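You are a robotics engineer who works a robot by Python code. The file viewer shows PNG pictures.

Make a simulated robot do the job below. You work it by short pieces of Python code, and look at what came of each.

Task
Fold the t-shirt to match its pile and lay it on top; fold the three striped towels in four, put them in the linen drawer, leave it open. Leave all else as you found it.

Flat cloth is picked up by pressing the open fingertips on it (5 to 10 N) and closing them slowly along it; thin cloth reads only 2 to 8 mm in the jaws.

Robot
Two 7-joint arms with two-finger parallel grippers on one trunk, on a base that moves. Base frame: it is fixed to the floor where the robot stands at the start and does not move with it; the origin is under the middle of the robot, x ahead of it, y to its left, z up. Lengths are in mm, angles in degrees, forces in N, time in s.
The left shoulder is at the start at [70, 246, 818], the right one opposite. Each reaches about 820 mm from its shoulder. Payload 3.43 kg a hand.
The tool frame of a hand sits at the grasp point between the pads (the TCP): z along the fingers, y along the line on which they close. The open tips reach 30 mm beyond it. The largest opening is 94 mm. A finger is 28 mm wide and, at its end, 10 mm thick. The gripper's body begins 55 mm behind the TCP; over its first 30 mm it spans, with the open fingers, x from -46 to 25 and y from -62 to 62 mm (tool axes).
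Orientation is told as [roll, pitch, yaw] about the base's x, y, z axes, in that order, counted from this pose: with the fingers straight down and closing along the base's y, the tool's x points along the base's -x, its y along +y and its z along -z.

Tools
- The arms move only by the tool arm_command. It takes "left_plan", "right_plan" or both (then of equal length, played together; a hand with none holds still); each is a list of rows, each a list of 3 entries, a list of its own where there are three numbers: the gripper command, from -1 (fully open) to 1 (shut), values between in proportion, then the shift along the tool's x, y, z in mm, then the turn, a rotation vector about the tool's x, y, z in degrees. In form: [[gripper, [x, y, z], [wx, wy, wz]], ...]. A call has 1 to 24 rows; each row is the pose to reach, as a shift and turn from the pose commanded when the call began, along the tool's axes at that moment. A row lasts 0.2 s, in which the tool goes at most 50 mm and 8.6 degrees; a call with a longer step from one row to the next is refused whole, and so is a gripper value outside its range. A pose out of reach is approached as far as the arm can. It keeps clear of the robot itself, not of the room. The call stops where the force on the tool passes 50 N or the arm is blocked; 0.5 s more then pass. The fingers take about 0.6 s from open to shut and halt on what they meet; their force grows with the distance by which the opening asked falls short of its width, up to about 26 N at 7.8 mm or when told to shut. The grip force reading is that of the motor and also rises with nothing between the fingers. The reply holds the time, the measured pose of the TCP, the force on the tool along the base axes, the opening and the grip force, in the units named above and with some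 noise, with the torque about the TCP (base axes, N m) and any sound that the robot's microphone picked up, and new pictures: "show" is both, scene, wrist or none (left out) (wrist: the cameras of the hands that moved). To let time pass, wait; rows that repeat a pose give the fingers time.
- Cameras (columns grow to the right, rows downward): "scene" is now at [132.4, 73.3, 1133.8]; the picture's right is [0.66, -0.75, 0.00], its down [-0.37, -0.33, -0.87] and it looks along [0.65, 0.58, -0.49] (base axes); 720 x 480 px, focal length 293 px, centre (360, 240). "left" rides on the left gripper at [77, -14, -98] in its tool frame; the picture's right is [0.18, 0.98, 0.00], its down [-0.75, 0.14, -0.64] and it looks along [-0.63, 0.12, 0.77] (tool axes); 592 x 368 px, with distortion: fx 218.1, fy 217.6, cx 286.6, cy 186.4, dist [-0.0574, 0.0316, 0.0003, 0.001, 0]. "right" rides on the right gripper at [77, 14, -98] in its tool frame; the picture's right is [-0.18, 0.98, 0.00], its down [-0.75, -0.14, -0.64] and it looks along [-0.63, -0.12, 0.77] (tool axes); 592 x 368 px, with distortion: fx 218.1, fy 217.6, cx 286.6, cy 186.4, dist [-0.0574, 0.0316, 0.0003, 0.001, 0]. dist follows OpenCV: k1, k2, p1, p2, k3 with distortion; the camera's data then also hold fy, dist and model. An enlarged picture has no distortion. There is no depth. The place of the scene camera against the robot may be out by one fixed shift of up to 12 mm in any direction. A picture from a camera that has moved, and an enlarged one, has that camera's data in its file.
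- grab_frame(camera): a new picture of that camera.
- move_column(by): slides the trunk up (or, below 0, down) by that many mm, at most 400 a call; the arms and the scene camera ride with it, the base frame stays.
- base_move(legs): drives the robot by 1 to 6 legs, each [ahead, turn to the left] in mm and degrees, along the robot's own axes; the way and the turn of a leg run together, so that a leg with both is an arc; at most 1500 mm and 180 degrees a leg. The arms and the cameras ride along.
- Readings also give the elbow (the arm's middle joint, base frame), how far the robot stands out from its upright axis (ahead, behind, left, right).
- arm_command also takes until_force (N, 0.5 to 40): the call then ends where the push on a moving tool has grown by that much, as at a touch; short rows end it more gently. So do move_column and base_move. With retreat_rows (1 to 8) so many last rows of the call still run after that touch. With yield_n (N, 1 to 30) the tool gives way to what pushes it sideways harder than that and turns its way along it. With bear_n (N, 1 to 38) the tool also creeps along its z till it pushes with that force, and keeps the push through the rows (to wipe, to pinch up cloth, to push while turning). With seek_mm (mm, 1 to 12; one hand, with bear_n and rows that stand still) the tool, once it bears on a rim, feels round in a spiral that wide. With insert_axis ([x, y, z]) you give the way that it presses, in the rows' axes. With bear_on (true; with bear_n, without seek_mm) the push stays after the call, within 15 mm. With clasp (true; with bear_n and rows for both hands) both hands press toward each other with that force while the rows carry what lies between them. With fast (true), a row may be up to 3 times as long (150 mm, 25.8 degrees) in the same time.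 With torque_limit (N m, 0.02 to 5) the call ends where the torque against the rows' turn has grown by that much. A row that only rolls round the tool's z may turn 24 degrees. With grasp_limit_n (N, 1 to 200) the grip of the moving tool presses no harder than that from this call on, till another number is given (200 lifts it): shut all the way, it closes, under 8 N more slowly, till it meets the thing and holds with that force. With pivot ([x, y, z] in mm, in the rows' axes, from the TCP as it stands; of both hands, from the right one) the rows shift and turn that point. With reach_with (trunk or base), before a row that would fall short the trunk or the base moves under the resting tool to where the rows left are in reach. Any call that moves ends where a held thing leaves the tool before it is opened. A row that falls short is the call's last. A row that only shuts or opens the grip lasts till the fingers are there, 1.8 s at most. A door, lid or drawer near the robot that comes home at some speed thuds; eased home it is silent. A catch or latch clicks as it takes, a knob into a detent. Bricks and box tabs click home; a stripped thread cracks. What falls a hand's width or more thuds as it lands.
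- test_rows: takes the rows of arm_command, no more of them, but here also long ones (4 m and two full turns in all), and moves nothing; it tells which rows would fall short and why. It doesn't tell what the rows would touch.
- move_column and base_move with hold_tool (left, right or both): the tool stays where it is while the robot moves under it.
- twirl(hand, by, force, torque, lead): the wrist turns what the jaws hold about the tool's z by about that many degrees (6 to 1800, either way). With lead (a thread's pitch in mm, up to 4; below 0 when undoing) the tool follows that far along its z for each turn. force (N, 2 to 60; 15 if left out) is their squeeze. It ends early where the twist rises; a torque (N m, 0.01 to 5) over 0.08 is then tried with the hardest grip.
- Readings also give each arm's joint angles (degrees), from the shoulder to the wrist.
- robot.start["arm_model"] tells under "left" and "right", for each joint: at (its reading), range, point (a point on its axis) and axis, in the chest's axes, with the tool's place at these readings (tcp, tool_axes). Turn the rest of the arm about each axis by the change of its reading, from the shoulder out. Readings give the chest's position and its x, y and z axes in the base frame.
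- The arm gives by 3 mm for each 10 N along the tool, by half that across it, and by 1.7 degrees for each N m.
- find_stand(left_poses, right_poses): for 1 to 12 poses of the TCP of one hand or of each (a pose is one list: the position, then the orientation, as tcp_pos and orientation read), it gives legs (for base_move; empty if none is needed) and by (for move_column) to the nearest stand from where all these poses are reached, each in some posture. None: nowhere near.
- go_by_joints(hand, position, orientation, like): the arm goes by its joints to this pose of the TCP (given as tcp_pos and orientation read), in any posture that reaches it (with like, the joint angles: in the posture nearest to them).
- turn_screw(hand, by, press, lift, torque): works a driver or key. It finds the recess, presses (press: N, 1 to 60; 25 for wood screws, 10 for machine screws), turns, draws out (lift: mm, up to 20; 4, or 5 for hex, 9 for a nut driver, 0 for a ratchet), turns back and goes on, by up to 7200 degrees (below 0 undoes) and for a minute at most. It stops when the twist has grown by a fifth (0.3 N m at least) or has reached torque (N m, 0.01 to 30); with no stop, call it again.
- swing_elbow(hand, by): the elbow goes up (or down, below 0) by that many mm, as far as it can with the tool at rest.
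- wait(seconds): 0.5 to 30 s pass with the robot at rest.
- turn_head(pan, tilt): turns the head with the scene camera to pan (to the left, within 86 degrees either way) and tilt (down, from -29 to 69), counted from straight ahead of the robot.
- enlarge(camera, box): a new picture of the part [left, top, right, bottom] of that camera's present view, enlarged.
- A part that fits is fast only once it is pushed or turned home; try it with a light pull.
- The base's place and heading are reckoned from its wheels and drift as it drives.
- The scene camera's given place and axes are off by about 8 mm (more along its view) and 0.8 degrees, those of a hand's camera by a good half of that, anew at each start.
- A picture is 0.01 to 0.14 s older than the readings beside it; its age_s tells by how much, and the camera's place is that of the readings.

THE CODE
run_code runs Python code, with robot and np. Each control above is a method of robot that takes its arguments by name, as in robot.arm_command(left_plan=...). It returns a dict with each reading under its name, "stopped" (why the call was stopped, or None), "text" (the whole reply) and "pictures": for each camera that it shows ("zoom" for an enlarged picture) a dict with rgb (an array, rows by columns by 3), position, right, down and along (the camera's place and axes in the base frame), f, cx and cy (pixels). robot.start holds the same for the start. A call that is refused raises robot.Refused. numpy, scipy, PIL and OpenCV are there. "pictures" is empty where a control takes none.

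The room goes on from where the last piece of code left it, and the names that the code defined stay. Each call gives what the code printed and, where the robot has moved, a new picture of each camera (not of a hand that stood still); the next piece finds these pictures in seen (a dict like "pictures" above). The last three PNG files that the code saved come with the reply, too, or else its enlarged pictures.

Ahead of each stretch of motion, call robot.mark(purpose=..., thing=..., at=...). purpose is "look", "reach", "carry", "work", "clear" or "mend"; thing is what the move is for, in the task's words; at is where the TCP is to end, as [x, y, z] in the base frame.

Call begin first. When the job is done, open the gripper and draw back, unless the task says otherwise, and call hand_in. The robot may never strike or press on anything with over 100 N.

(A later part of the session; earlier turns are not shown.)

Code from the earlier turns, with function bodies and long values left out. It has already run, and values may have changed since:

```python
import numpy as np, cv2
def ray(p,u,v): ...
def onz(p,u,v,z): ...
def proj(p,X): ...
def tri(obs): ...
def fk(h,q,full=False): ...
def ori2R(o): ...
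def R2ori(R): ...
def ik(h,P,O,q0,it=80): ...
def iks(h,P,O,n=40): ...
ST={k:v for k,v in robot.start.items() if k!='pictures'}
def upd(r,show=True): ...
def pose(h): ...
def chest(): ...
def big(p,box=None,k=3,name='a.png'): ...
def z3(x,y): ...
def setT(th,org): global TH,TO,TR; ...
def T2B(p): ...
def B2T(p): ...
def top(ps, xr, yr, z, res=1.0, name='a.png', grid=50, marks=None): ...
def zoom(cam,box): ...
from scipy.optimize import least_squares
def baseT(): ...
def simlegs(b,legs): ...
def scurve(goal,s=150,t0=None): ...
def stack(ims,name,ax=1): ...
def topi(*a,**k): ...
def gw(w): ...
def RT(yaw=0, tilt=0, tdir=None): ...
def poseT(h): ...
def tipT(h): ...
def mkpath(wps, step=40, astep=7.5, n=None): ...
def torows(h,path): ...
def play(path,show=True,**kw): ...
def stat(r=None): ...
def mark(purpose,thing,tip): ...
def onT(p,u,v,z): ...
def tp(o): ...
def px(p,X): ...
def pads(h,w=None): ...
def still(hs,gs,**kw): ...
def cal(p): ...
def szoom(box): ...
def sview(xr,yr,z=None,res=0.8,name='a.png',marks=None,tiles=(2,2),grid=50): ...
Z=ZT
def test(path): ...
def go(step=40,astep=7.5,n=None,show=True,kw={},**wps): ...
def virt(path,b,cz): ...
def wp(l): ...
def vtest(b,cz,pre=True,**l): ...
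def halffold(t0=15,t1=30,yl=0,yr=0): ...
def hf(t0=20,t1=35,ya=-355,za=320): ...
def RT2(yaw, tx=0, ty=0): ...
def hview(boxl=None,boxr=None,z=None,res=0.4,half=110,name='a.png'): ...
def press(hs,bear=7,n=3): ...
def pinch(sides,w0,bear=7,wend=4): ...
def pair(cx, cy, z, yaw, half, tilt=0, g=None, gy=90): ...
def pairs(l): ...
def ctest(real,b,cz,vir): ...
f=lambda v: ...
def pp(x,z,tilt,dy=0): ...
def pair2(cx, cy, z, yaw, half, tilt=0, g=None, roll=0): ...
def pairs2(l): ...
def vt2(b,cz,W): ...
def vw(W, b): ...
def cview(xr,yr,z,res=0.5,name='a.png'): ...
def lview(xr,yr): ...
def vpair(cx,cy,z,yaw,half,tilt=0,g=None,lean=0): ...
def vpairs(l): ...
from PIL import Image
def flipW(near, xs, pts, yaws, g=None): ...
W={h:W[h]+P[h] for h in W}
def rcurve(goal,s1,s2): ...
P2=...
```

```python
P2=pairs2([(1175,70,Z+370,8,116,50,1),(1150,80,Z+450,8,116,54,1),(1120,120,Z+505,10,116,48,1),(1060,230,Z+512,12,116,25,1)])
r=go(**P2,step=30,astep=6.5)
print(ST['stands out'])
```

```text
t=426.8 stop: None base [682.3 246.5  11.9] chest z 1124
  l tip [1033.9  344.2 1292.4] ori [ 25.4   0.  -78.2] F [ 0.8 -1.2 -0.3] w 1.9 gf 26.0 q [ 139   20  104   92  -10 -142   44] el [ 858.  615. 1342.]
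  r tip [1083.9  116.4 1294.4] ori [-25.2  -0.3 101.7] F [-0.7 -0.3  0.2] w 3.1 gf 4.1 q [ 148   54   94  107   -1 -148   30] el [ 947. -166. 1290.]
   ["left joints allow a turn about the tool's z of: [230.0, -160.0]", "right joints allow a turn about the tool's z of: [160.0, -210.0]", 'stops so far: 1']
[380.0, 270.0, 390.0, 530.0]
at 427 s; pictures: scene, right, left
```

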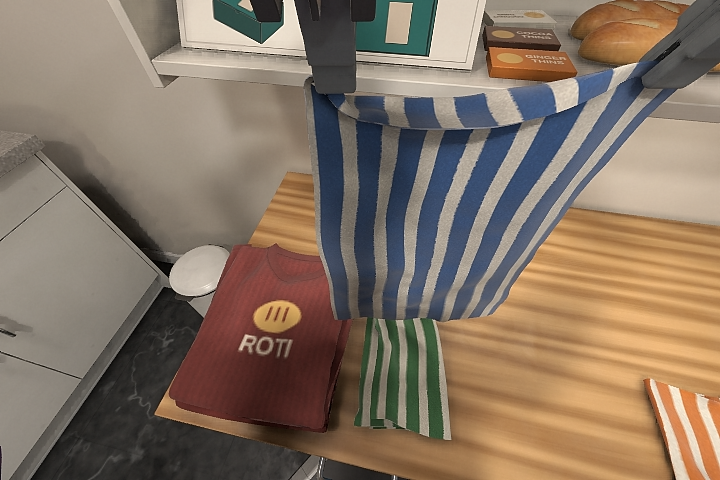

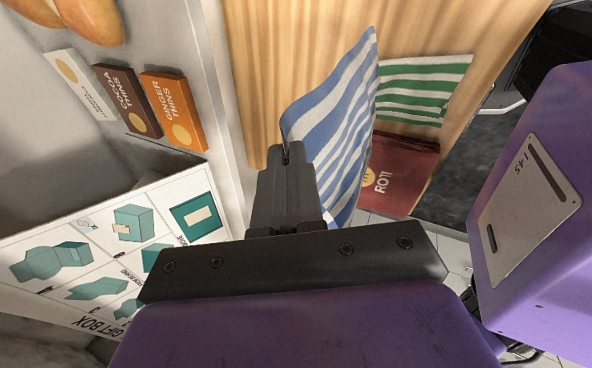

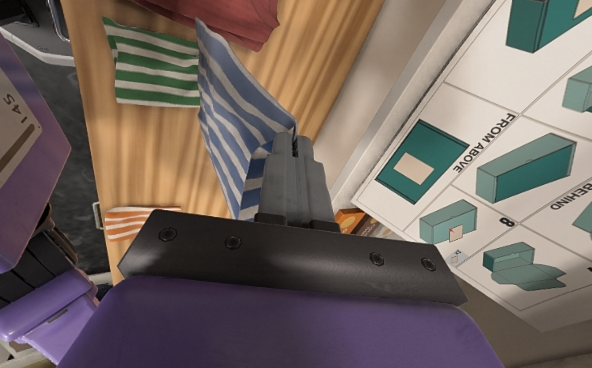

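```python
s=cal(robot.grab_frame(camera='scene')['pictures']['scene']);pl=robot.grab_frame(camera='left')['pictures']['left'];pr=robot.grab_frame(camera='right')['pictures']['right']
print(tp([(s,336,320),(pr,196,18)]),tp([(s,494,314),(pl,374,27)]),Z)
```

```text
(array([ 618.3,   81.7, 1868.8]), [124.3, 124.3]) (array([ 712.1,  366.7, 1630.1]), [21.1, 21.1]) 781
at 429 s; pictures: none, as the robot has not moved
```

```python
print(tp([(s,336,320),(pl,374,27)]),tp([(s,494,314),(pr,196,18)]),Z)
```

```text
(array([ 718.4,  300.7, 1646.4]), [54.1, 54.1]) (array([1053.2,  117.7, 1205.8]), [141.3, 141.3]) 781
at 429 s; pictures: none, as the robot has not moved
```

```python
print(tp([(s,336,320),(pl,196,18)]),tp([(s,494,314),(pr,374,27)]),Z)
```

```text
(array([1029.6,  379.3,  860.3]), [2.6, 2.6]) (array([1090.7,   98.5,  885.9]), [1.7, 1.7]) 781
at 429 s; pictures: none, as the robot has not moved
```

```python
mark('carry','blue striped towel: to the free stretch of the table edge',[830,85,Z+555])
r=go(**pairs2([(1055,232,Z+557,12,118,27,1)]),step=24,show=False)
legs=rcurve((462,45,0),-100,-100);print(legs)
r=upd(robot.base_move(legs=legs),False);stat(r)
```

```text
[[-100, 47.349826299206896], [-113.69016741346803, 0], [-100, -59.2498262992069]]
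t=436.3 stop: None base [459.6  48.8  -0.4] chest z 1125
  l tip [ 822.2   68.5 1338. ] ori [ 26.7   0.  -90.4] F [ 0.6 -1.4  0. ] w 1.9 gf 25.8 q [ 147   18  100   84   -5 -144   40] el [ 681.  357. 1366.]
  r tip [ 820.1 -166.4 1337.6] ori [-26.8   0.3  89.5] F [-0.5 -0.1  0.5] w 3.1 gf 4.2 q [ 154   49   91   98    4 -152   30] el [ 619. -399. 1316.]
   ['stops so far: 1']
at 436 s; pictures: scene, right, left
```

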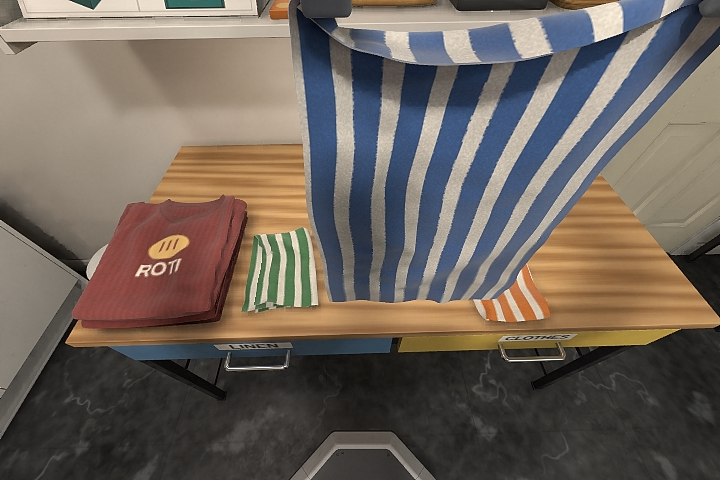

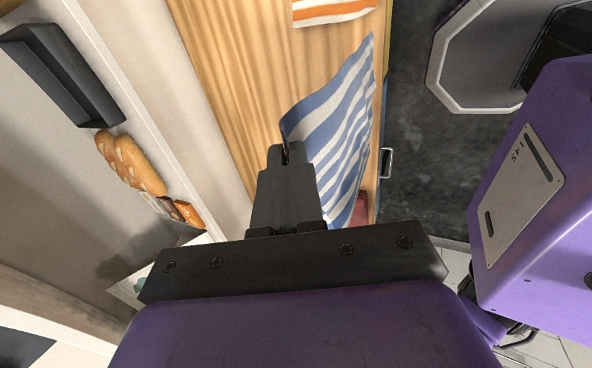

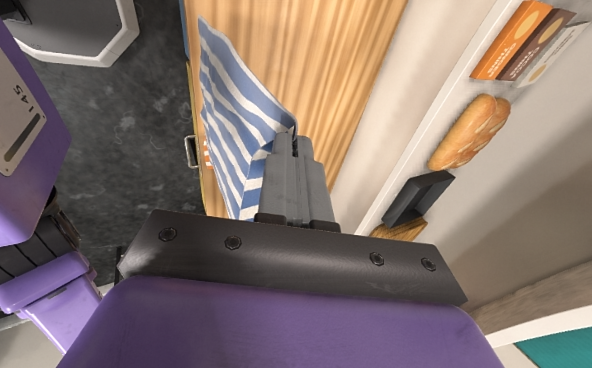

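```python
mark('work','blue striped towel: hang and spread it',[780,100,Z+440])
r=go(**pairs2([(790,-40,Z+500,0,120,12),(778,-32,Z+440,0,121,4)]),step=26,show=False)
r=go(**pairs2([(778,-32,Z+440,0,137,4)]),step=6,kw=dict(until_force=3))
_=sview((780,1150),(-420,400),Z+3,0.7,'a.png',tiles=(1,3))
zr=zoom('right',[250,0,420,120]);Image.fromarray(zr['rgb']).save('b.png')
```

```text
t=439.6 stop: stopped in row 3 (right hand): the force on the tool changed by as much as was asked; the commanded pose now lies on the row's line, as far along as the tool got base [459.6  48.8  -0.4] chest z 1124
  l tip [ 778.2   94.1 1221.2] ori [  4.1   0.  -90. ] F [-0.  -0.6  0. ] w 1.9 gf 25.5 q [ 139   28   96  102    4 -133   41] el [ 706.  406. 1328.]
  r tip [ 778.4 -158.8 1220.7] ori [-4.1 -0.1 89.9] F [-0.9  0.  -0.1] w 2.8 gf 3.6 q [ 151   56   82  113   15 -146   33] el [ 622. -422. 1286.]
   ["left joints allow a turn about the tool's z of: [250.0, -160.0]", "right joints allow a turn about the tool's z of: [150.0, -220.0]", 'stops so far: 1', "stopped in row 3 (right hand): the force on the tool changed by as much as was asked; the commanded pose now lies on the row's line, as far along as the tool got"]
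at 441 s; pictures: scene, right, left, a.png, b.png
```

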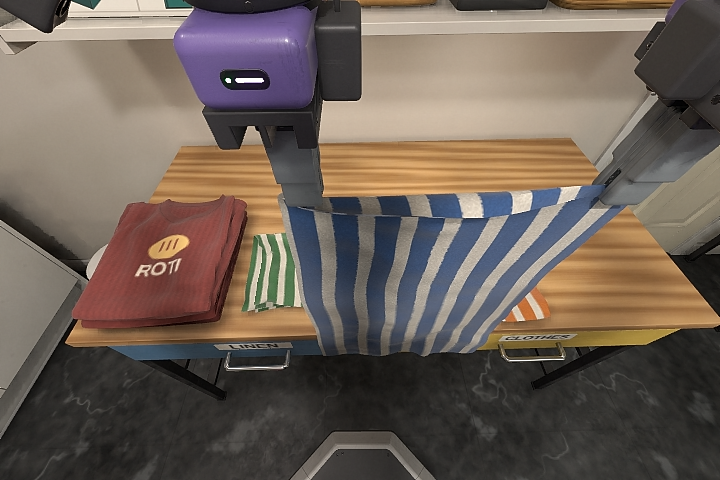

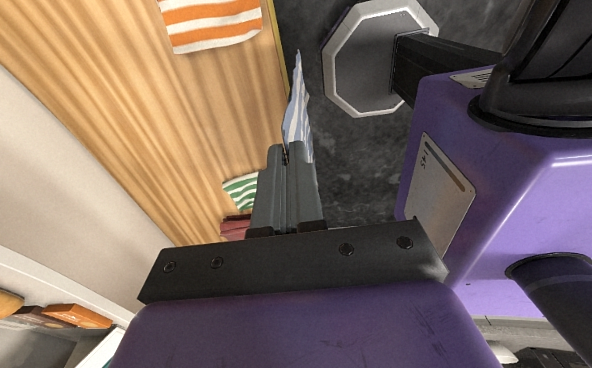

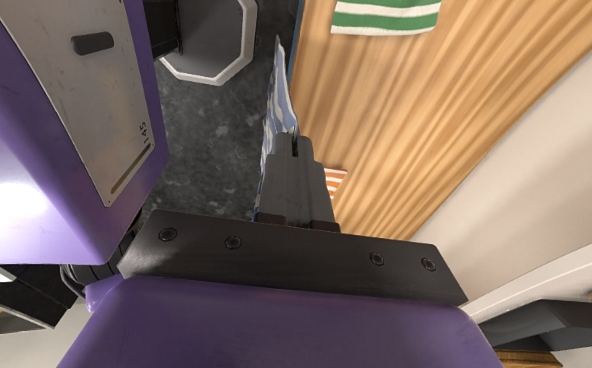

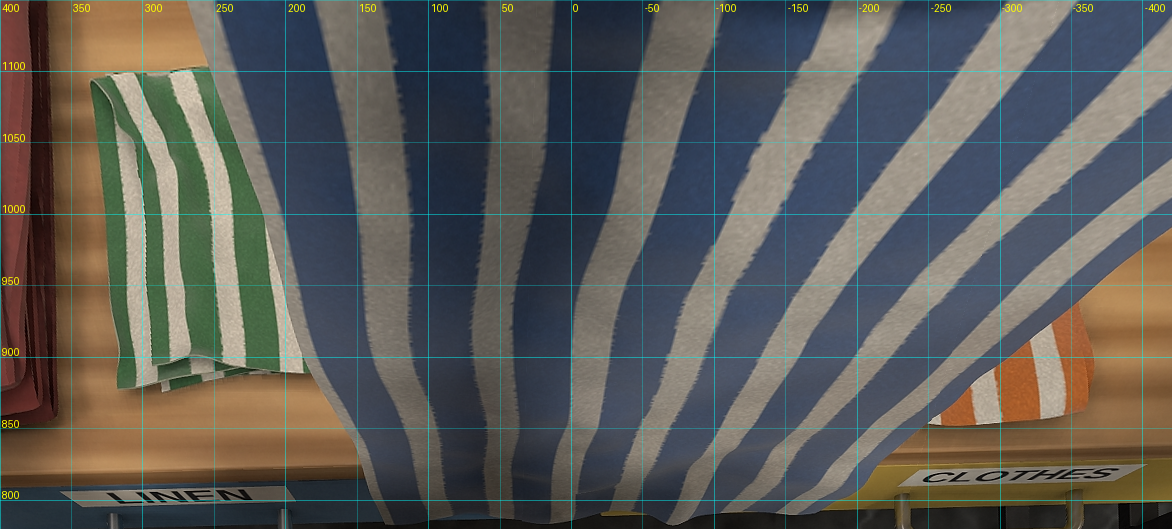

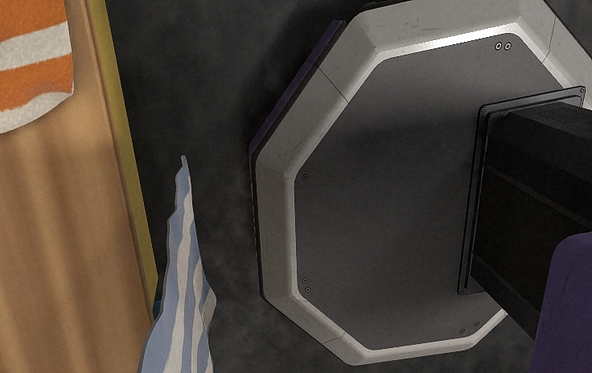

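```python
pl=seen['left'];pr=seen['right']
g=onT(pl,331,33,Z+5);o1=onT(pr,174,53,Z+5);o2=onT(pr,262,36,Z+10);print(g,o1,o2)
H=126;cy=float((g[1]+max(o1[1],o2[1]))/2)+2;print(cy)
assert -50<cy<-15
mark('work','blue striped towel: draw it flat over the table edge',[1170,cy+H,Z+196])
r=go(**pairs2([(783,cy,Z+350,0,H,0),(785,cy,Z+270,0,H,-5),(795,cy,Z+190,0,H,-8),(830,cy,Z+115,0,H,-2),(900,cy,Z+95,0,H,10),(1020,cy,Z+120,0,H,20),(1168,cy,Z+196,0,H,30)]),step=26)
_=sview((790,1150),(-260,200),Z+2,0.5,'a.png',tiles=(1,2))
```

```text
[897.9 149.  786. ] [1070.7 -205.6  786. ] [ 856.4 -199.2  791. ]
-23.08161796945221
t=448.3 stop: None base [459.6  48.8  -0.4] chest z 1124
  l tip [1167.9  102.7  975.7] ori [ 29.9  -0.1 -90.1] F [ 0.3 -1.9 -0.4] w 1.9 gf 26.2 q [ 91  14  96  63 -87 -91 -12] el [ 818.  336. 1134.]
  r tip [1167.9 -150.1  976.6] ori [-30.    0.   90.1] F [-0.4 -0.3  0.9] w 2.8 gf 3.8 q [ 97  35  86  75 -81 -82 -24] el [ 781. -340. 1153.]
   ["left joints allow a turn about the tool's z of: [160.0, -180.0]", "right joints allow a turn about the tool's z of: [200.0, -150.0]", 'stops so far: 1']
at 448 s; pictures: scene, right, left, a.png
```

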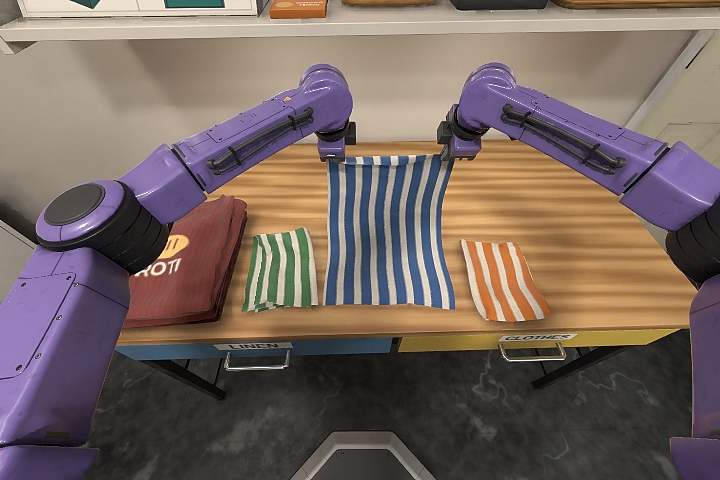

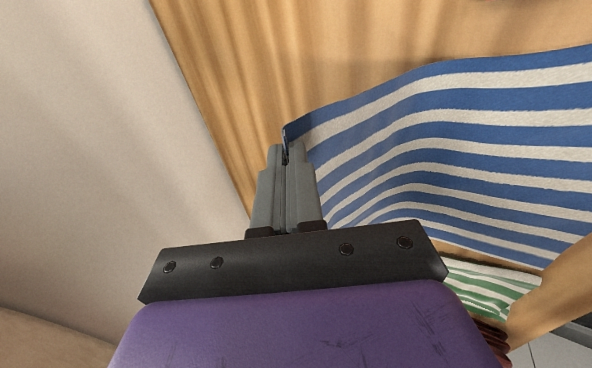

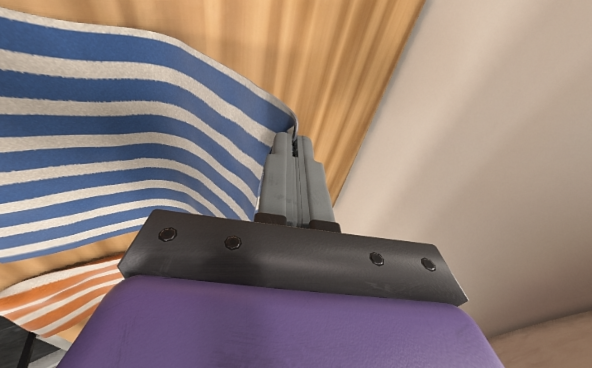

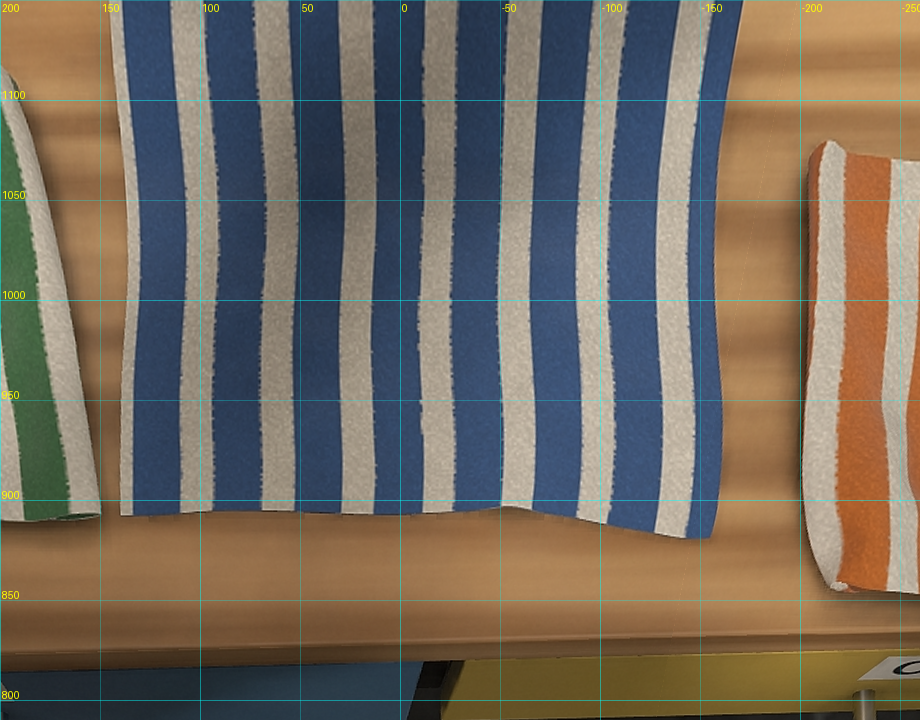

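```python
mark('work','blue striped towel: fold in half',[908,117,Z+18])
r=go(**pairs2([(1100,-18,Z+182,-0.5,H,30),(1026,-13,Z+116,-1,H,33),(955,-10,Z+54,-1.8,H,35),(914,-9,Z+22,-2,H,34)]),step=22)
cview((830,1170),(-220,200),Z+4,0.45,'b.png');hview(z=Z+3,half=90,res=0.33)
```

```text
t=452.0 stop: None base [459.6  48.8  -0.4] chest z 1125
  l tip [918.5 116.6 803.6] ori [ 34.2   0.2 -91.8] F [ 1.2 -2.5 -0.1] w 1.9 gf 25.7 q [  76   37   77  124 -117  -97   34] el [ 770.  446. 1058.]
  r tip [ 909.7 -133.9  802.4] ori [-34.   0.  88.] F [-0.  -0.6  1.2] w 2.8 gf 3.8 q [  81   60   71  134 -124  -84   25] el [ 693. -435. 1088.]
   ["left joints allow a turn about the tool's z of: [240.0, -190.0]", "right joints allow a turn about the tool's z of: [150.0, -280.0]", 'stops so far: 1']
at 452 s; pictures: scene, right, left, b.png, a.png
```

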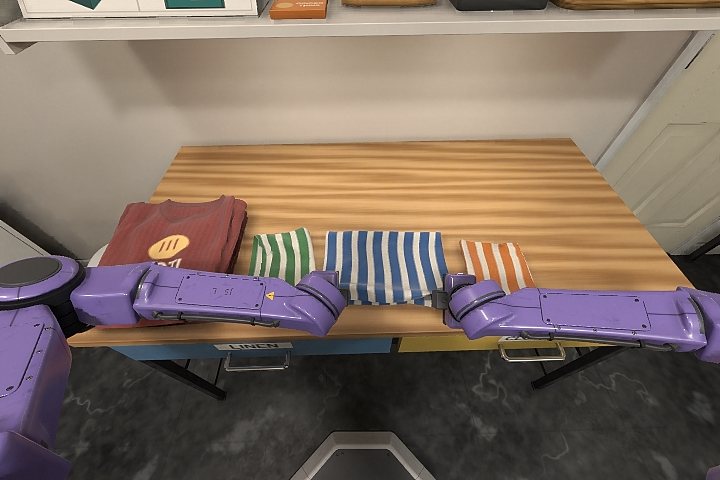

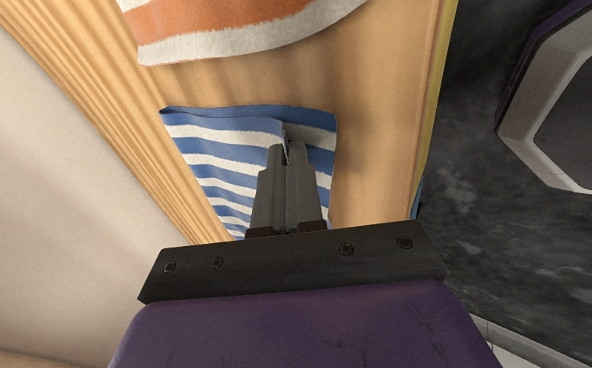

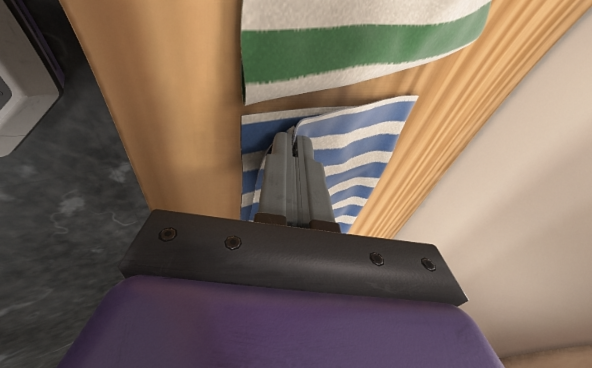

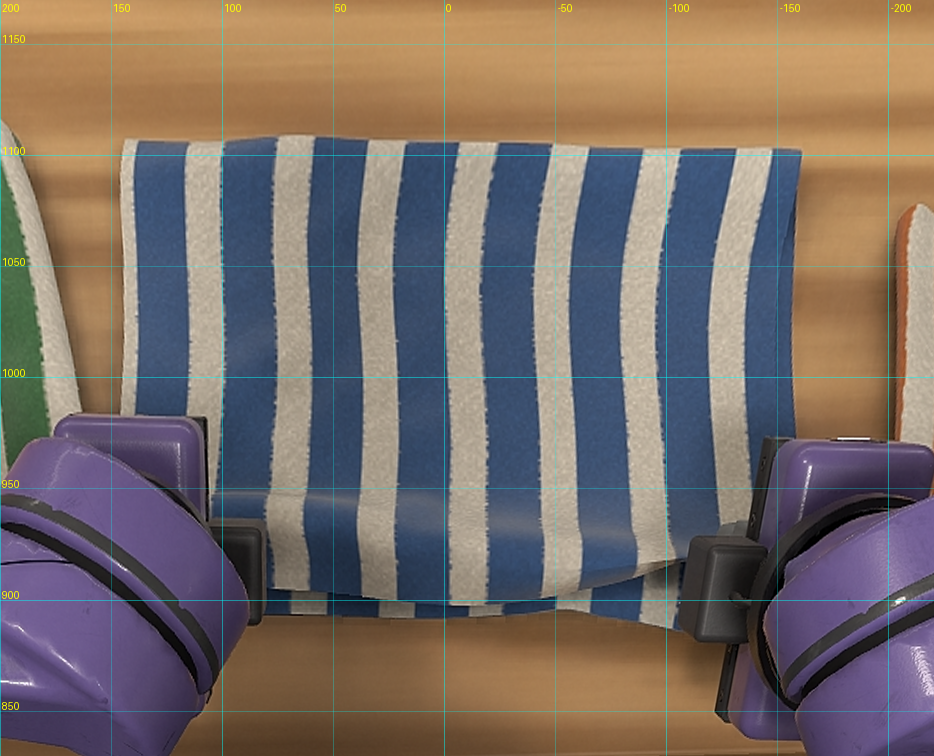

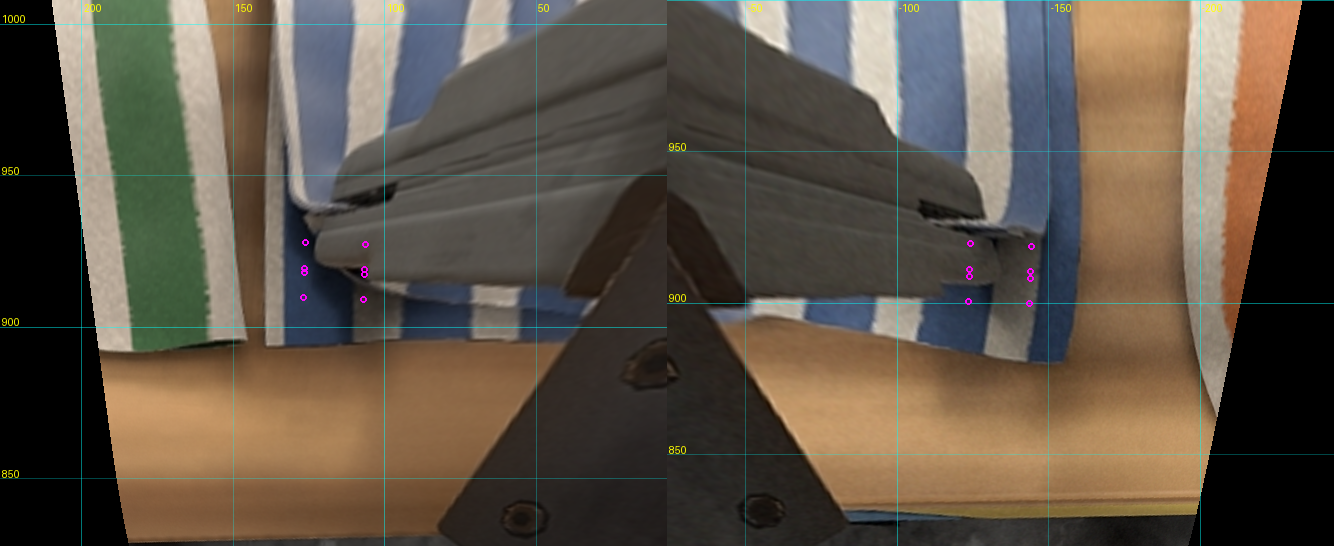

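```python
r=go(left=[((917,118,Z+18),RT(-92,32,-2),1)],right=[((901,-135,Z+18),RT(88,32,-2),1)],show=False)
mark('clear','blue striped towel',[880,115,Z+85])
r=still(['left','right'],[gw(22)])
r=go(**pairs2([(903,-9,Z+17,-3.5,H,22),(862,-8,Z+17,-3,H,2),(880,-10,Z+85,-3,H,0)]),step=18,astep=7)
cview((830,1170),(-220,200),Z+4,0.45,'b.png');za=zoom('left',[200,40,440,210]);zb=zoom('right',[150,40,390,210])
stack([za['rgb'],zb['rgb']],'a.png')
```

```text
t=455.8 stop: None base [459.6  48.8  -0.4] chest z 1126
  l tip [886.4 115.8 865.7] ori [  0.1  -0.1 -93.2] F [-1.2 -0.6  0.2] w 22.0 gf 0.0 q [  87   35   86  112  -62 -104   17] el [ 785.  435. 1112.]
  r tip [ 872.9 -135.5  866.2] ori [ 0.1 -0.1 86.9] F [ 0.   0.1 -0.3] w 22.0 gf 0.0 q [ 95  57  78 123 -62 -98   9] el [ 710. -426. 1135.]
   ["left joints allow a turn about the tool's z of: [220.0, -230.0]", "right joints allow a turn about the tool's z of: [260.0, -190.0]", 'stops so far: 1']
at 456 s; pictures: scene, right, left, b.png, a.png
```

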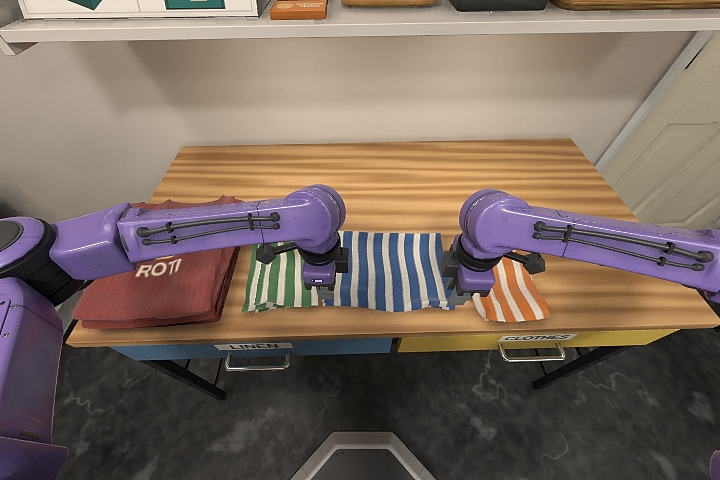

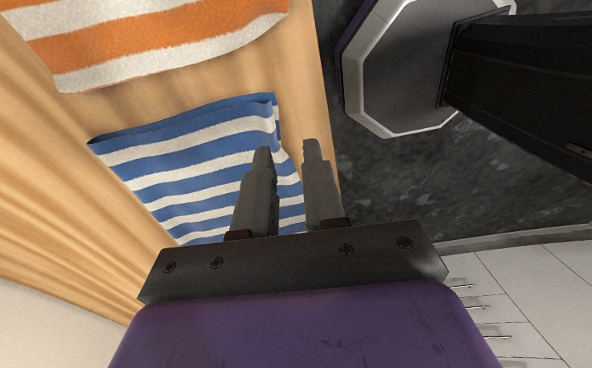

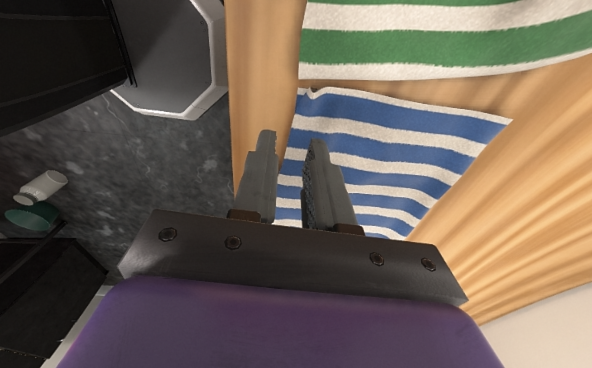

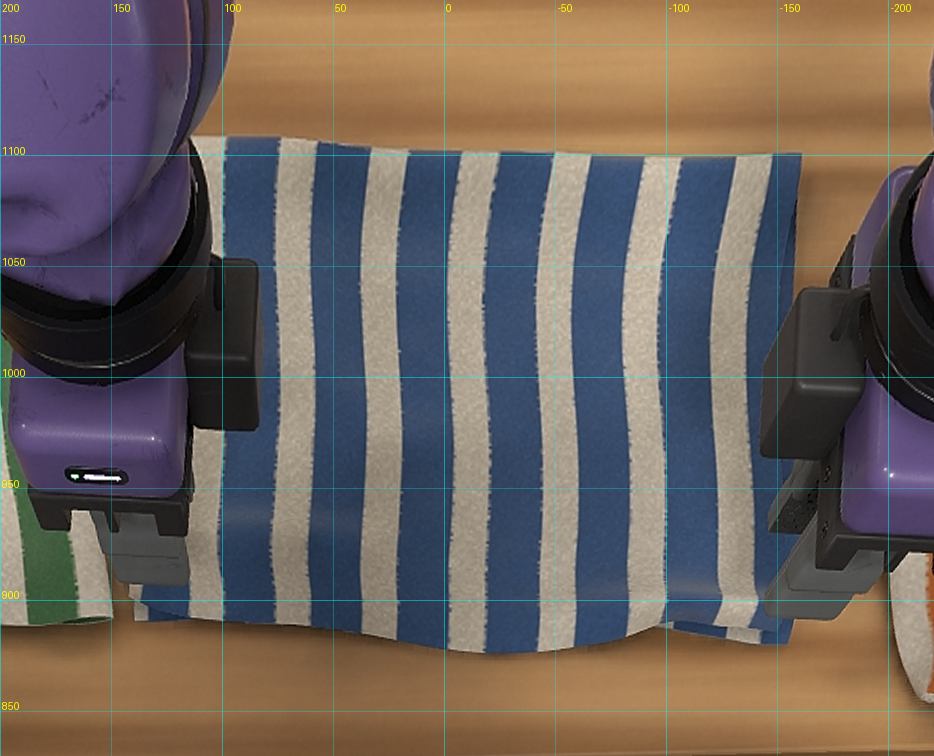

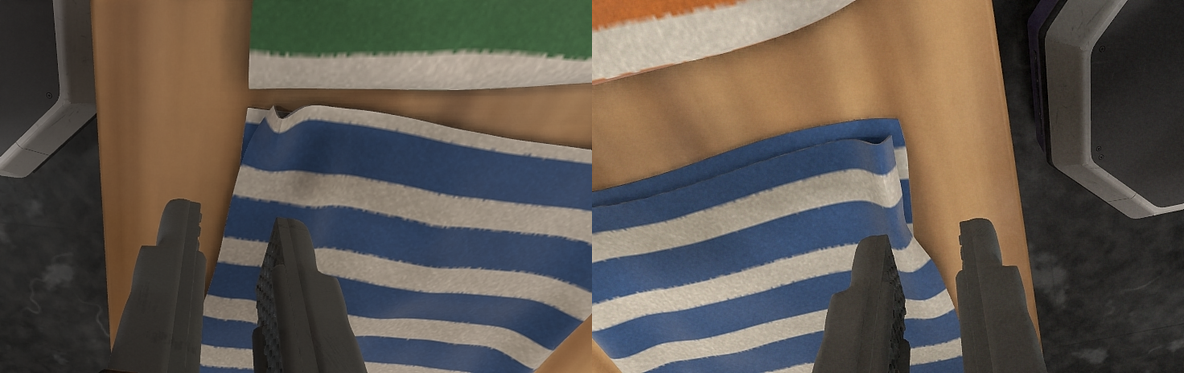

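```python
pts=[(-143,Z+40,2),(-143,Z+2,2),(-90,Z+70,0),(-10,Z+112,-5),(70,Z+70,-10),(120,Z+19,-10),(135,Z+45,-3),(135,Z+90,0)]
W=flipW('right',(918,1077),pts,(0,-180))
for l in([[85,-14]],[[85,-10]],[[85,-6]],[[100,-8]],[[60,-8]]):
    b=simlegs(baseT(),l);print(l,b,vt2(b,1125,W)[:200])
```

```text
[[85, -14]] [543.7  37.9 -14.4] every row is in reach
[[85, -10]] [544.2  40.8 -10.4] every row is in reach
[[85, -6]] [544.4  43.8  -6.4] left hand would fall short: row 2 (row 2: the arm would meet the robot's body; short by 38.0 mm and 0.0 degrees; another posture of the arm reaches the last pose; with reach_with the robot looks for a
[[100, -8]] [559.3  41.1  -8.4] every row is in reach
[[60, -8]] [519.4  44.2  -8.4] left hand would fall short: row 1, 2 (row 1: joint 2 at its end (1 is at the shoulder); short by 6.0 mm and 2.0 degrees; another posture of the arm reaches the last pose; with reach_with the robot loo
at 456 s; pictures: scene
```

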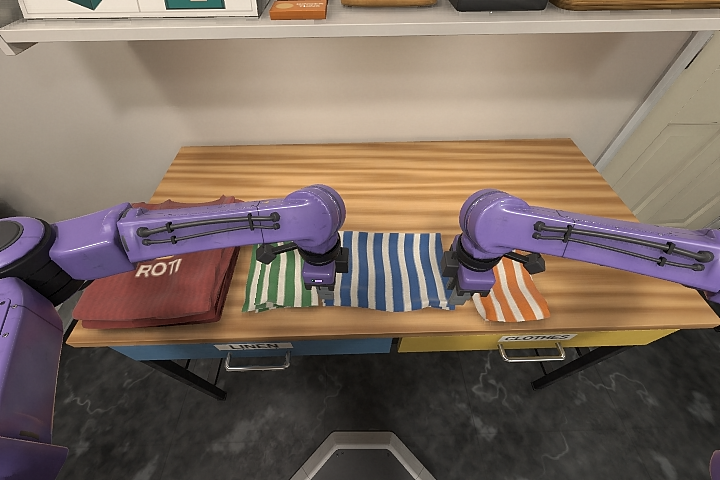

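```python
mark('reach','blue striped towel: corners of its right side',[1077,-143,Z+35])
r=upd(robot.base_move(legs=[[85,-12]]),False);stat(r)
W=dict(left=[((1040,-20,Z+90),RT(-137,0,0),gw(32)),((1075,-105,Z+70),RT(-172,1,90),gw(42)),((1077,-142,Z+35),RT(-180,2,90),gw(42))],
       right=[((905,-205,Z+85),RT(42,0,0),gw(32)),((914,-160,Z+68),RT(6,1,90),gw(42)),((916,-142,Z+35),RT(0,2,90),gw(42))])
r=go(**W,step=30)
hview(z=Z+3,half=90,res=0.33)
```

```text
t=457.3 stop: None base [544.4  40.9 -12. ] chest z 1126
  l tip [975.8  19.4 865. ] ori [   0.     0.  -104.8] F [-0.9 -0.9 -0.5] w 22.0 gf 0.0 q [  87   35   86  112  -62 -104   17] el [ 940.  354. 1112.]
  r tip [ 912.6 -224.7  865.2] ori [ 0.1 -0.1 75.3] F [0.  0.  0.4] w 22.0 gf 0.1 q [ 95  57  78 123 -62 -98   9] el [ 693. -475. 1135.]
   ['stops so far: 1']
t=460.2 stop: None base [544.5  41.  -12. ] chest z 1124
  l tip [1076.1 -140.6  816.9] ori [ -1.8   0.1 179.8] F [-0.4 -0.4  0.7] w 41.9 gf 0.0 q [  76   -6   97   50  -72 -109  -78] el [ 921.  150. 1059.]
  r tip [ 915.5 -140.9  816.5] ori [ 2.1 -0.2 -0.3] F [0.1 0.4 0.1] w 41.9 gf 0.0 q [ 96  41  69 119 -70 -84  90] el [ 759. -429. 1139.]
   ["left joints allow a turn about the tool's z of: [90.0, -260.0]", "right joints allow a turn about the tool's z of: [160.0, -270.0]", 'stops so far: 1']
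at 460 s; pictures: scene, right, left, a.png
```

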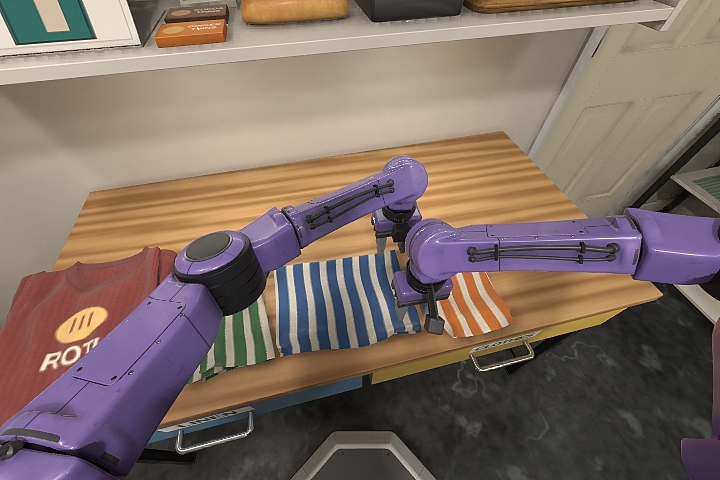

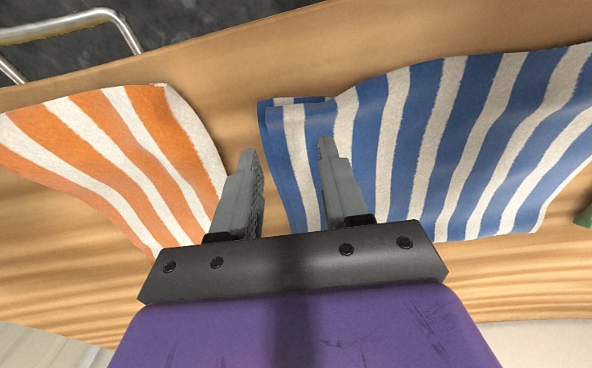

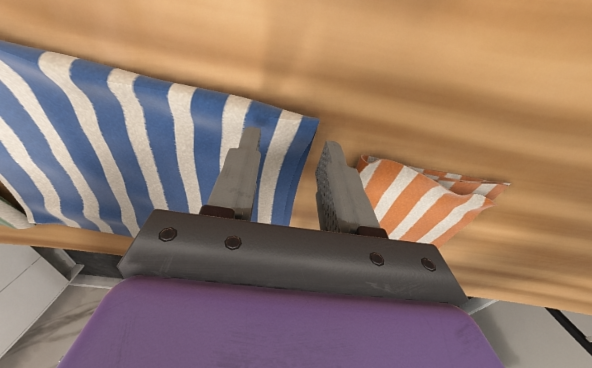

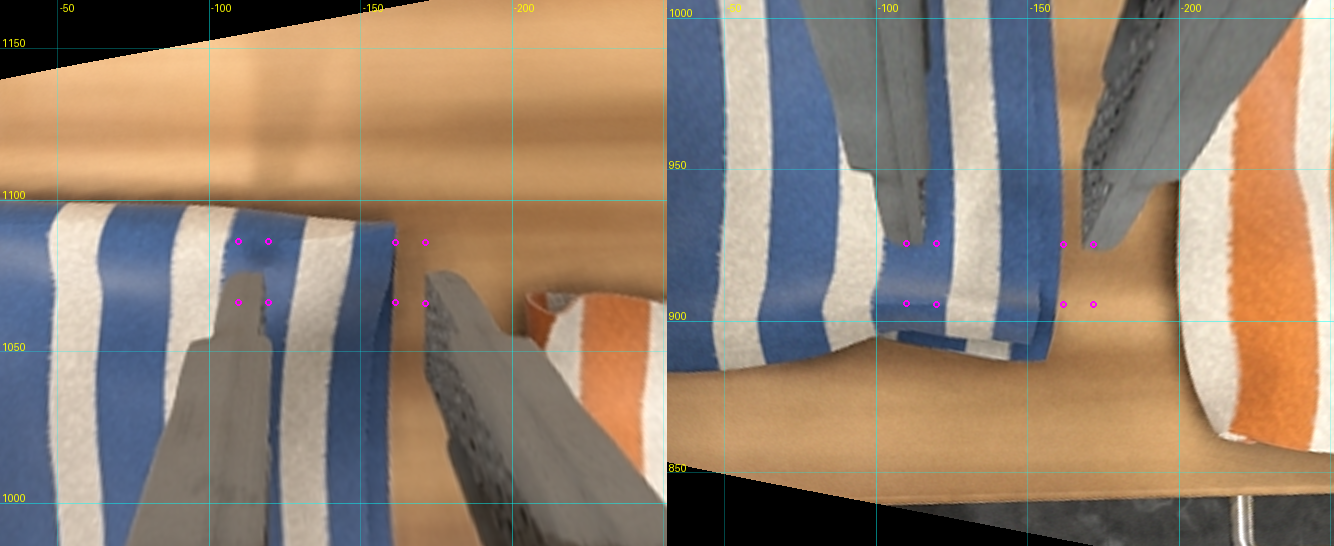

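```python
mark('work','blue striped towel: pinch its right side',[1069,-146,Z])
r=go(left=[((1070,-146,Z+20),RT(-180,2,90),gw(42)),((1070,-146,Z+4),RT(-180,2,90),gw(42))],right=[((917,-146,Z+20),RT(0,2,90),gw(42)),((917,-146,Z+4),RT(0,2,90),gw(42))],step=14,show=False)
r=press(['left','right']);stat(r)
r=pinch(dict(left=-1,right=1),42,wend=5)
za=zoom('left',[200,70,400,200]);zb=zoom('right',[190,70,390,200])
stack([za['rgb'],zb['rgb']],'a.png')
```

```text
t=463.2 stop: None base [544.4  40.9 -12. ] chest z 1125
  l tip [1070.2 -146.7  781.2] ori [  -2.2    0.3 -179.7] F [ 0.4 -0.4  6.9] w 41.9 gf 0.0 q [  74   -9   94   45  -75 -103  -81] el [ 912.  138. 1047.]
  r tip [ 916.6 -146.6  781.5] ori [ 1.9 -0.1  0.3] F [ 0.3 -1.   7. ] w 41.9 gf 0.0 q [ 93  40  66 116 -75 -80  88] el [ 763. -426. 1124.]
   ["left joints allow a turn about the tool's z of: [90.0, -260.0]", "right joints allow a turn about the tool's z of: [160.0, -260.0]", 'stops so far: 1']
t=464.9 stop: None base [544.4  40.9 -12. ] chest z 1124
  l tip [1068.8 -129.9  781.7] ori [ -1.7   0.1 180. ] F [-2.3 -2.4  6.3] w 3.1 gf 26.0 q [  74   -4   94   53  -74 -103  -79] el [ 924.  163. 1045.]
  r tip [ 916.9 -128.8  782.4] ori [ 1.8 -0.3  0.3] F [ 1.  -1.7  5.3] w 5.6 gf 4.1 q [ 93  36  66 116 -74 -79  90] el [ 776. -413. 1126.]
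   ["left joints allow a turn about the tool's z of: [90.0, -260.0]", "right joints allow a turn about the tool's z of: [150.0, -260.0]", 'stops so far: 1']
at 465 s; pictures: scene, right, left, a.png
```

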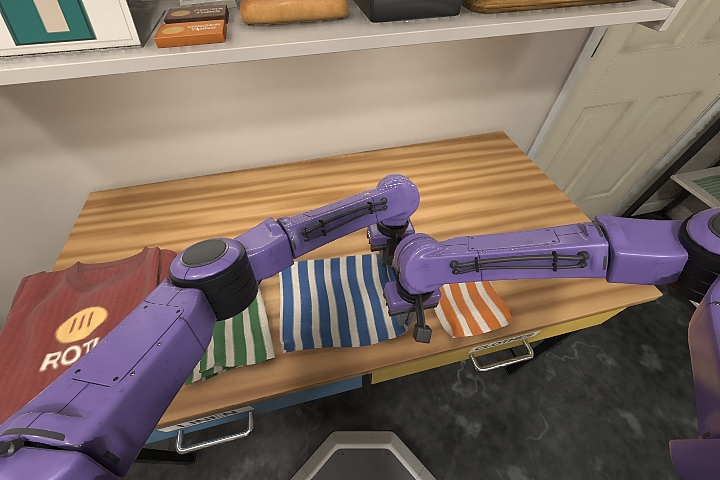

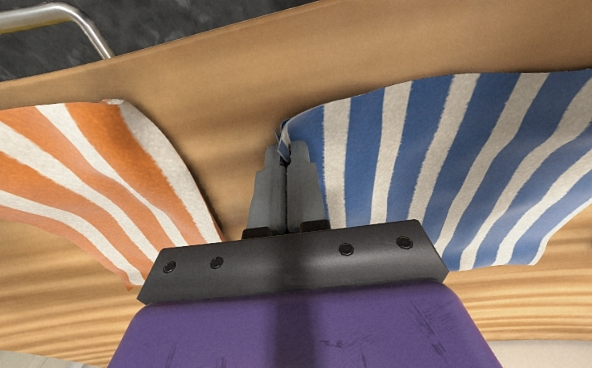

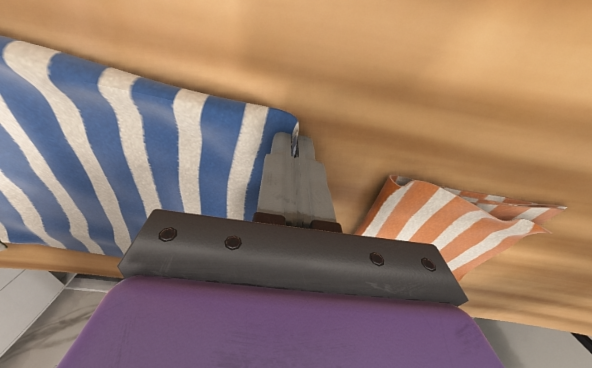

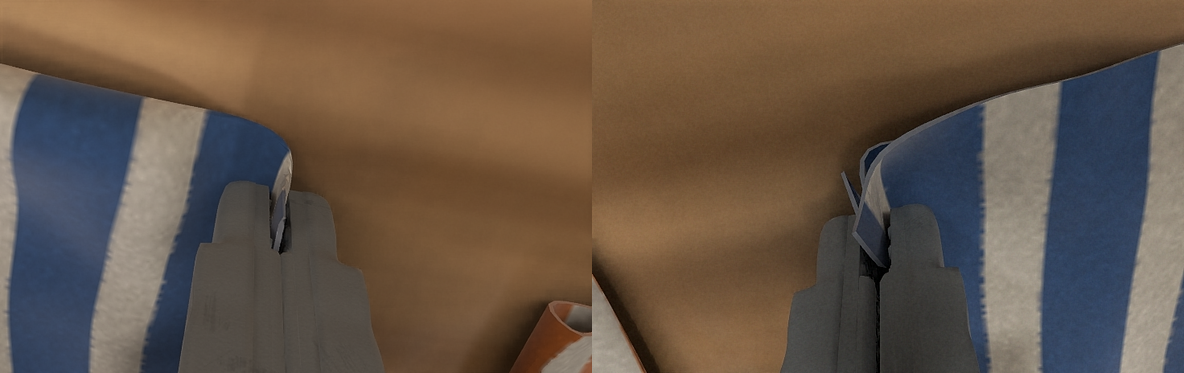

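```python
mark('work','blue striped towel: fold in four',[1074,115,Z+20])
W=dict(left=[],right=[])
for (y,z,t,dx) in [(-120,Z+35,0,0),(-78,Z+85,-3,1),(-12,Z+112,-6,2),(44,Z+88,-12,4),(88,Z+48,-16,5),(108,Z+23,-18,5)]:
    W['right'].append(((917+dx,y,z),RT(0,t,90),1));W['left'].append(((1069+dx,y+(2 if y>0 else 0),z),RT(-180,t,90),1))
r=go(**W,step=22)
hview(z=Z+4,half=90,res=0.33)
za=zoom('left',[150,30,450,220]);zb=zoom('right',[150,30,450,220])
stack([za['rgb'],zb['rgb']],'b.png')
```

```text
t=468.5 stop: None base [544.4  40.9 -12. ] chest z 1126
  l tip [1074.2  111.5  802.4] ori [  17.4    0.  -179.8] F [0.2 0.6 0.7] w 3.1 gf 26.0 q [ 59  54 109 103 -74 -87 -98] el [ 874.  445. 1036.]
  r tip [922.  108.7 802.1] ori [-17.9   0.5  -0.1] F [0.1 0.1 0.1] w 5.0 gf 3.7 q [  91  -24   69   70  -50 -107  115] el [ 840. -130. 1119.]
   ["left joints allow a turn about the tool's z of: [70.0, -270.0]", "right joints allow a turn about the tool's z of: [50.0, -210.0]", 'stops so far: 1']
at 469 s; pictures: scene, right, left, a.png, b.png
```

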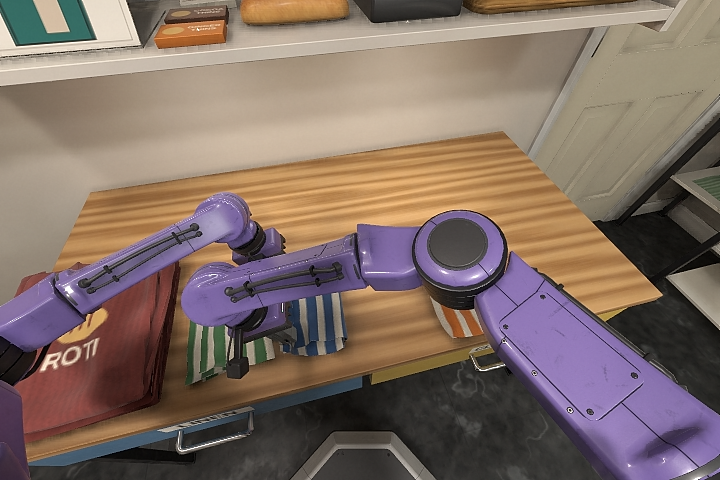

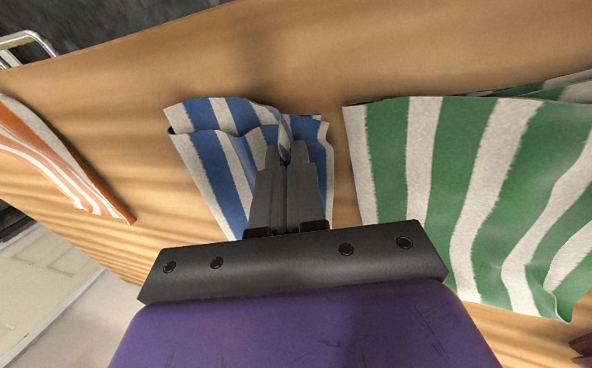

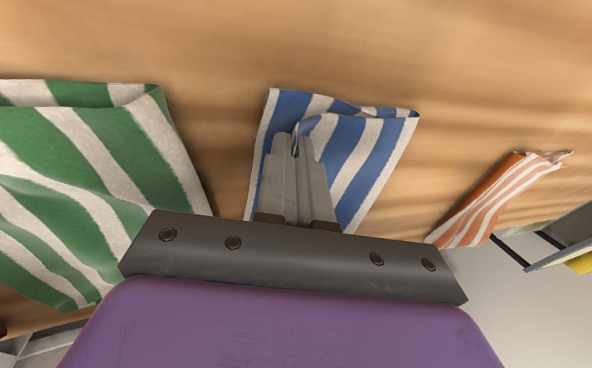

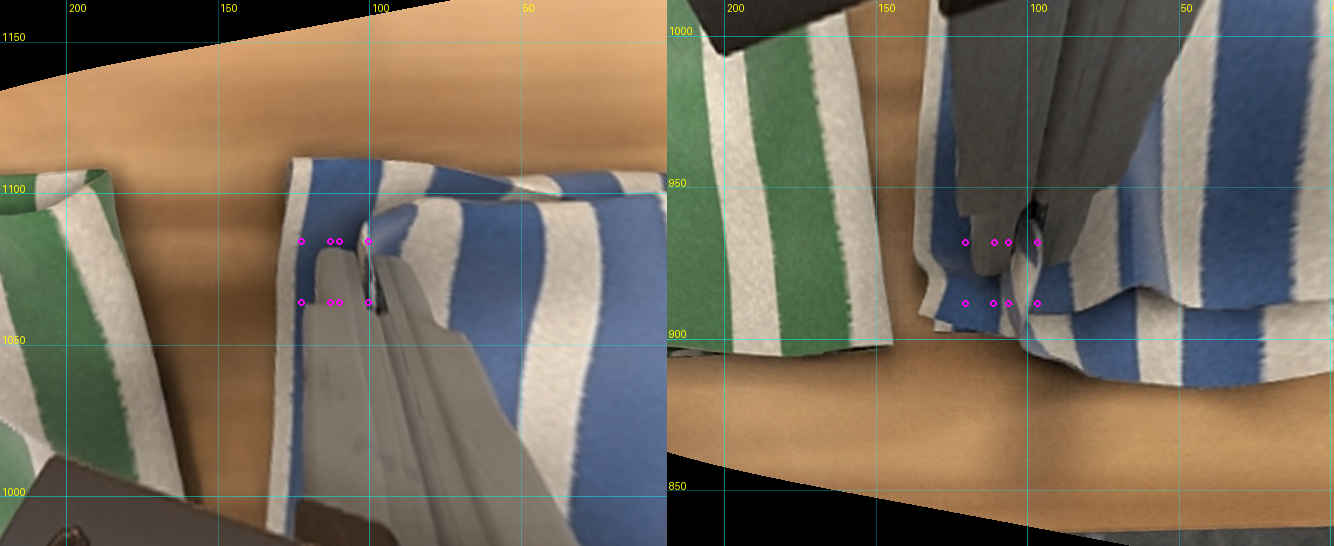

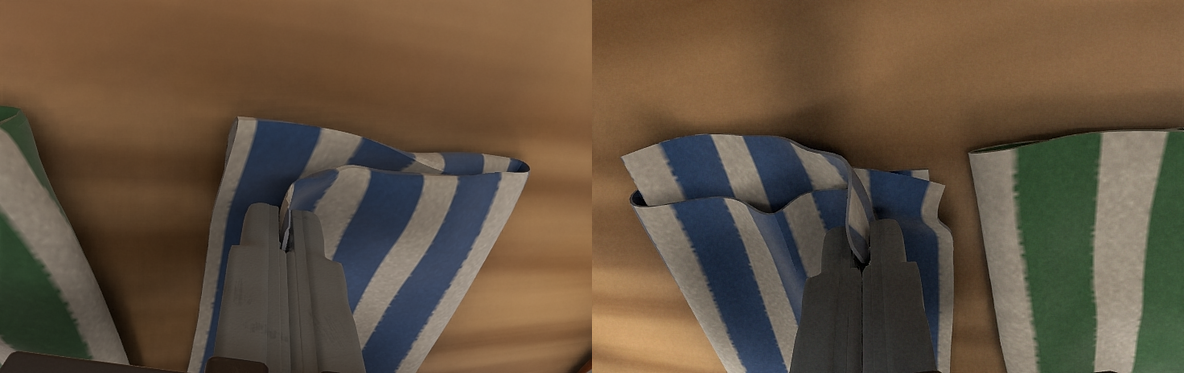

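```python
W1=dict(left=[((1079,103,Z+19),RT(-180,-18,90),1)],right=[((927,106,Z+19),RT(0,-17,90),1)])
W2=dict(left=[((1079,116,Z+24),RT(-180,-14,90),gw(24)),((1079,130,Z+42),RT(-180,-8,90),gw(24)),((1075,140,Z+95),RT(-175,0,90),gw(24))],
        right=[((927,118,Z+24),RT(0,-12,90),gw(24)),((927,131,Z+42),RT(0,-6,90),gw(24)),((915,115,Z+95),RT(5,0,90),gw(24))])
ok=test(mkpath({h:W1[h]+W2[h] for h in W1},18,7));print(ok)
if ok:
    go(**W1,show=False)
    mark('clear','blue striped towel',[1075,140,Z+95])
    still(['left','right'],[gw(24)])
    r=go(**W2,step=16,astep=7)
    za=zoom('left',[200,20,500,220]);zb=zoom('right',[100,20,400,220])
    stack([za['rgb'],zb['rgb']],'b.png')
```

```text
True
t=472.3 stop: None base [544.4  40.9 -12. ] chest z 1125
  l tip [1075.   140.6  876.2] ori [  -0.1    0.2 -175.3] F [-0.8 -0.6  0.3] w 23.9 gf 0.0 q [  77   51  101  104  -61 -114  -74] el [ 902.  427. 1083.]
  r tip [915.1 115.6 876.3] ori [0.  0.1 5.1] F [-0.5  0.3 -0.7] w 23.9 gf 0.1 q [ 95  -7  82  90 -55 -97 108] el [ 852. -211. 1147.]
   ["left joints allow a turn about the tool's z of: [120.0, -330.0]", "right joints allow a turn about the tool's z of: [80.0, -310.0]", 'stops so far: 1']
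at 472 s; pictures: scene, right, left, b.png
```

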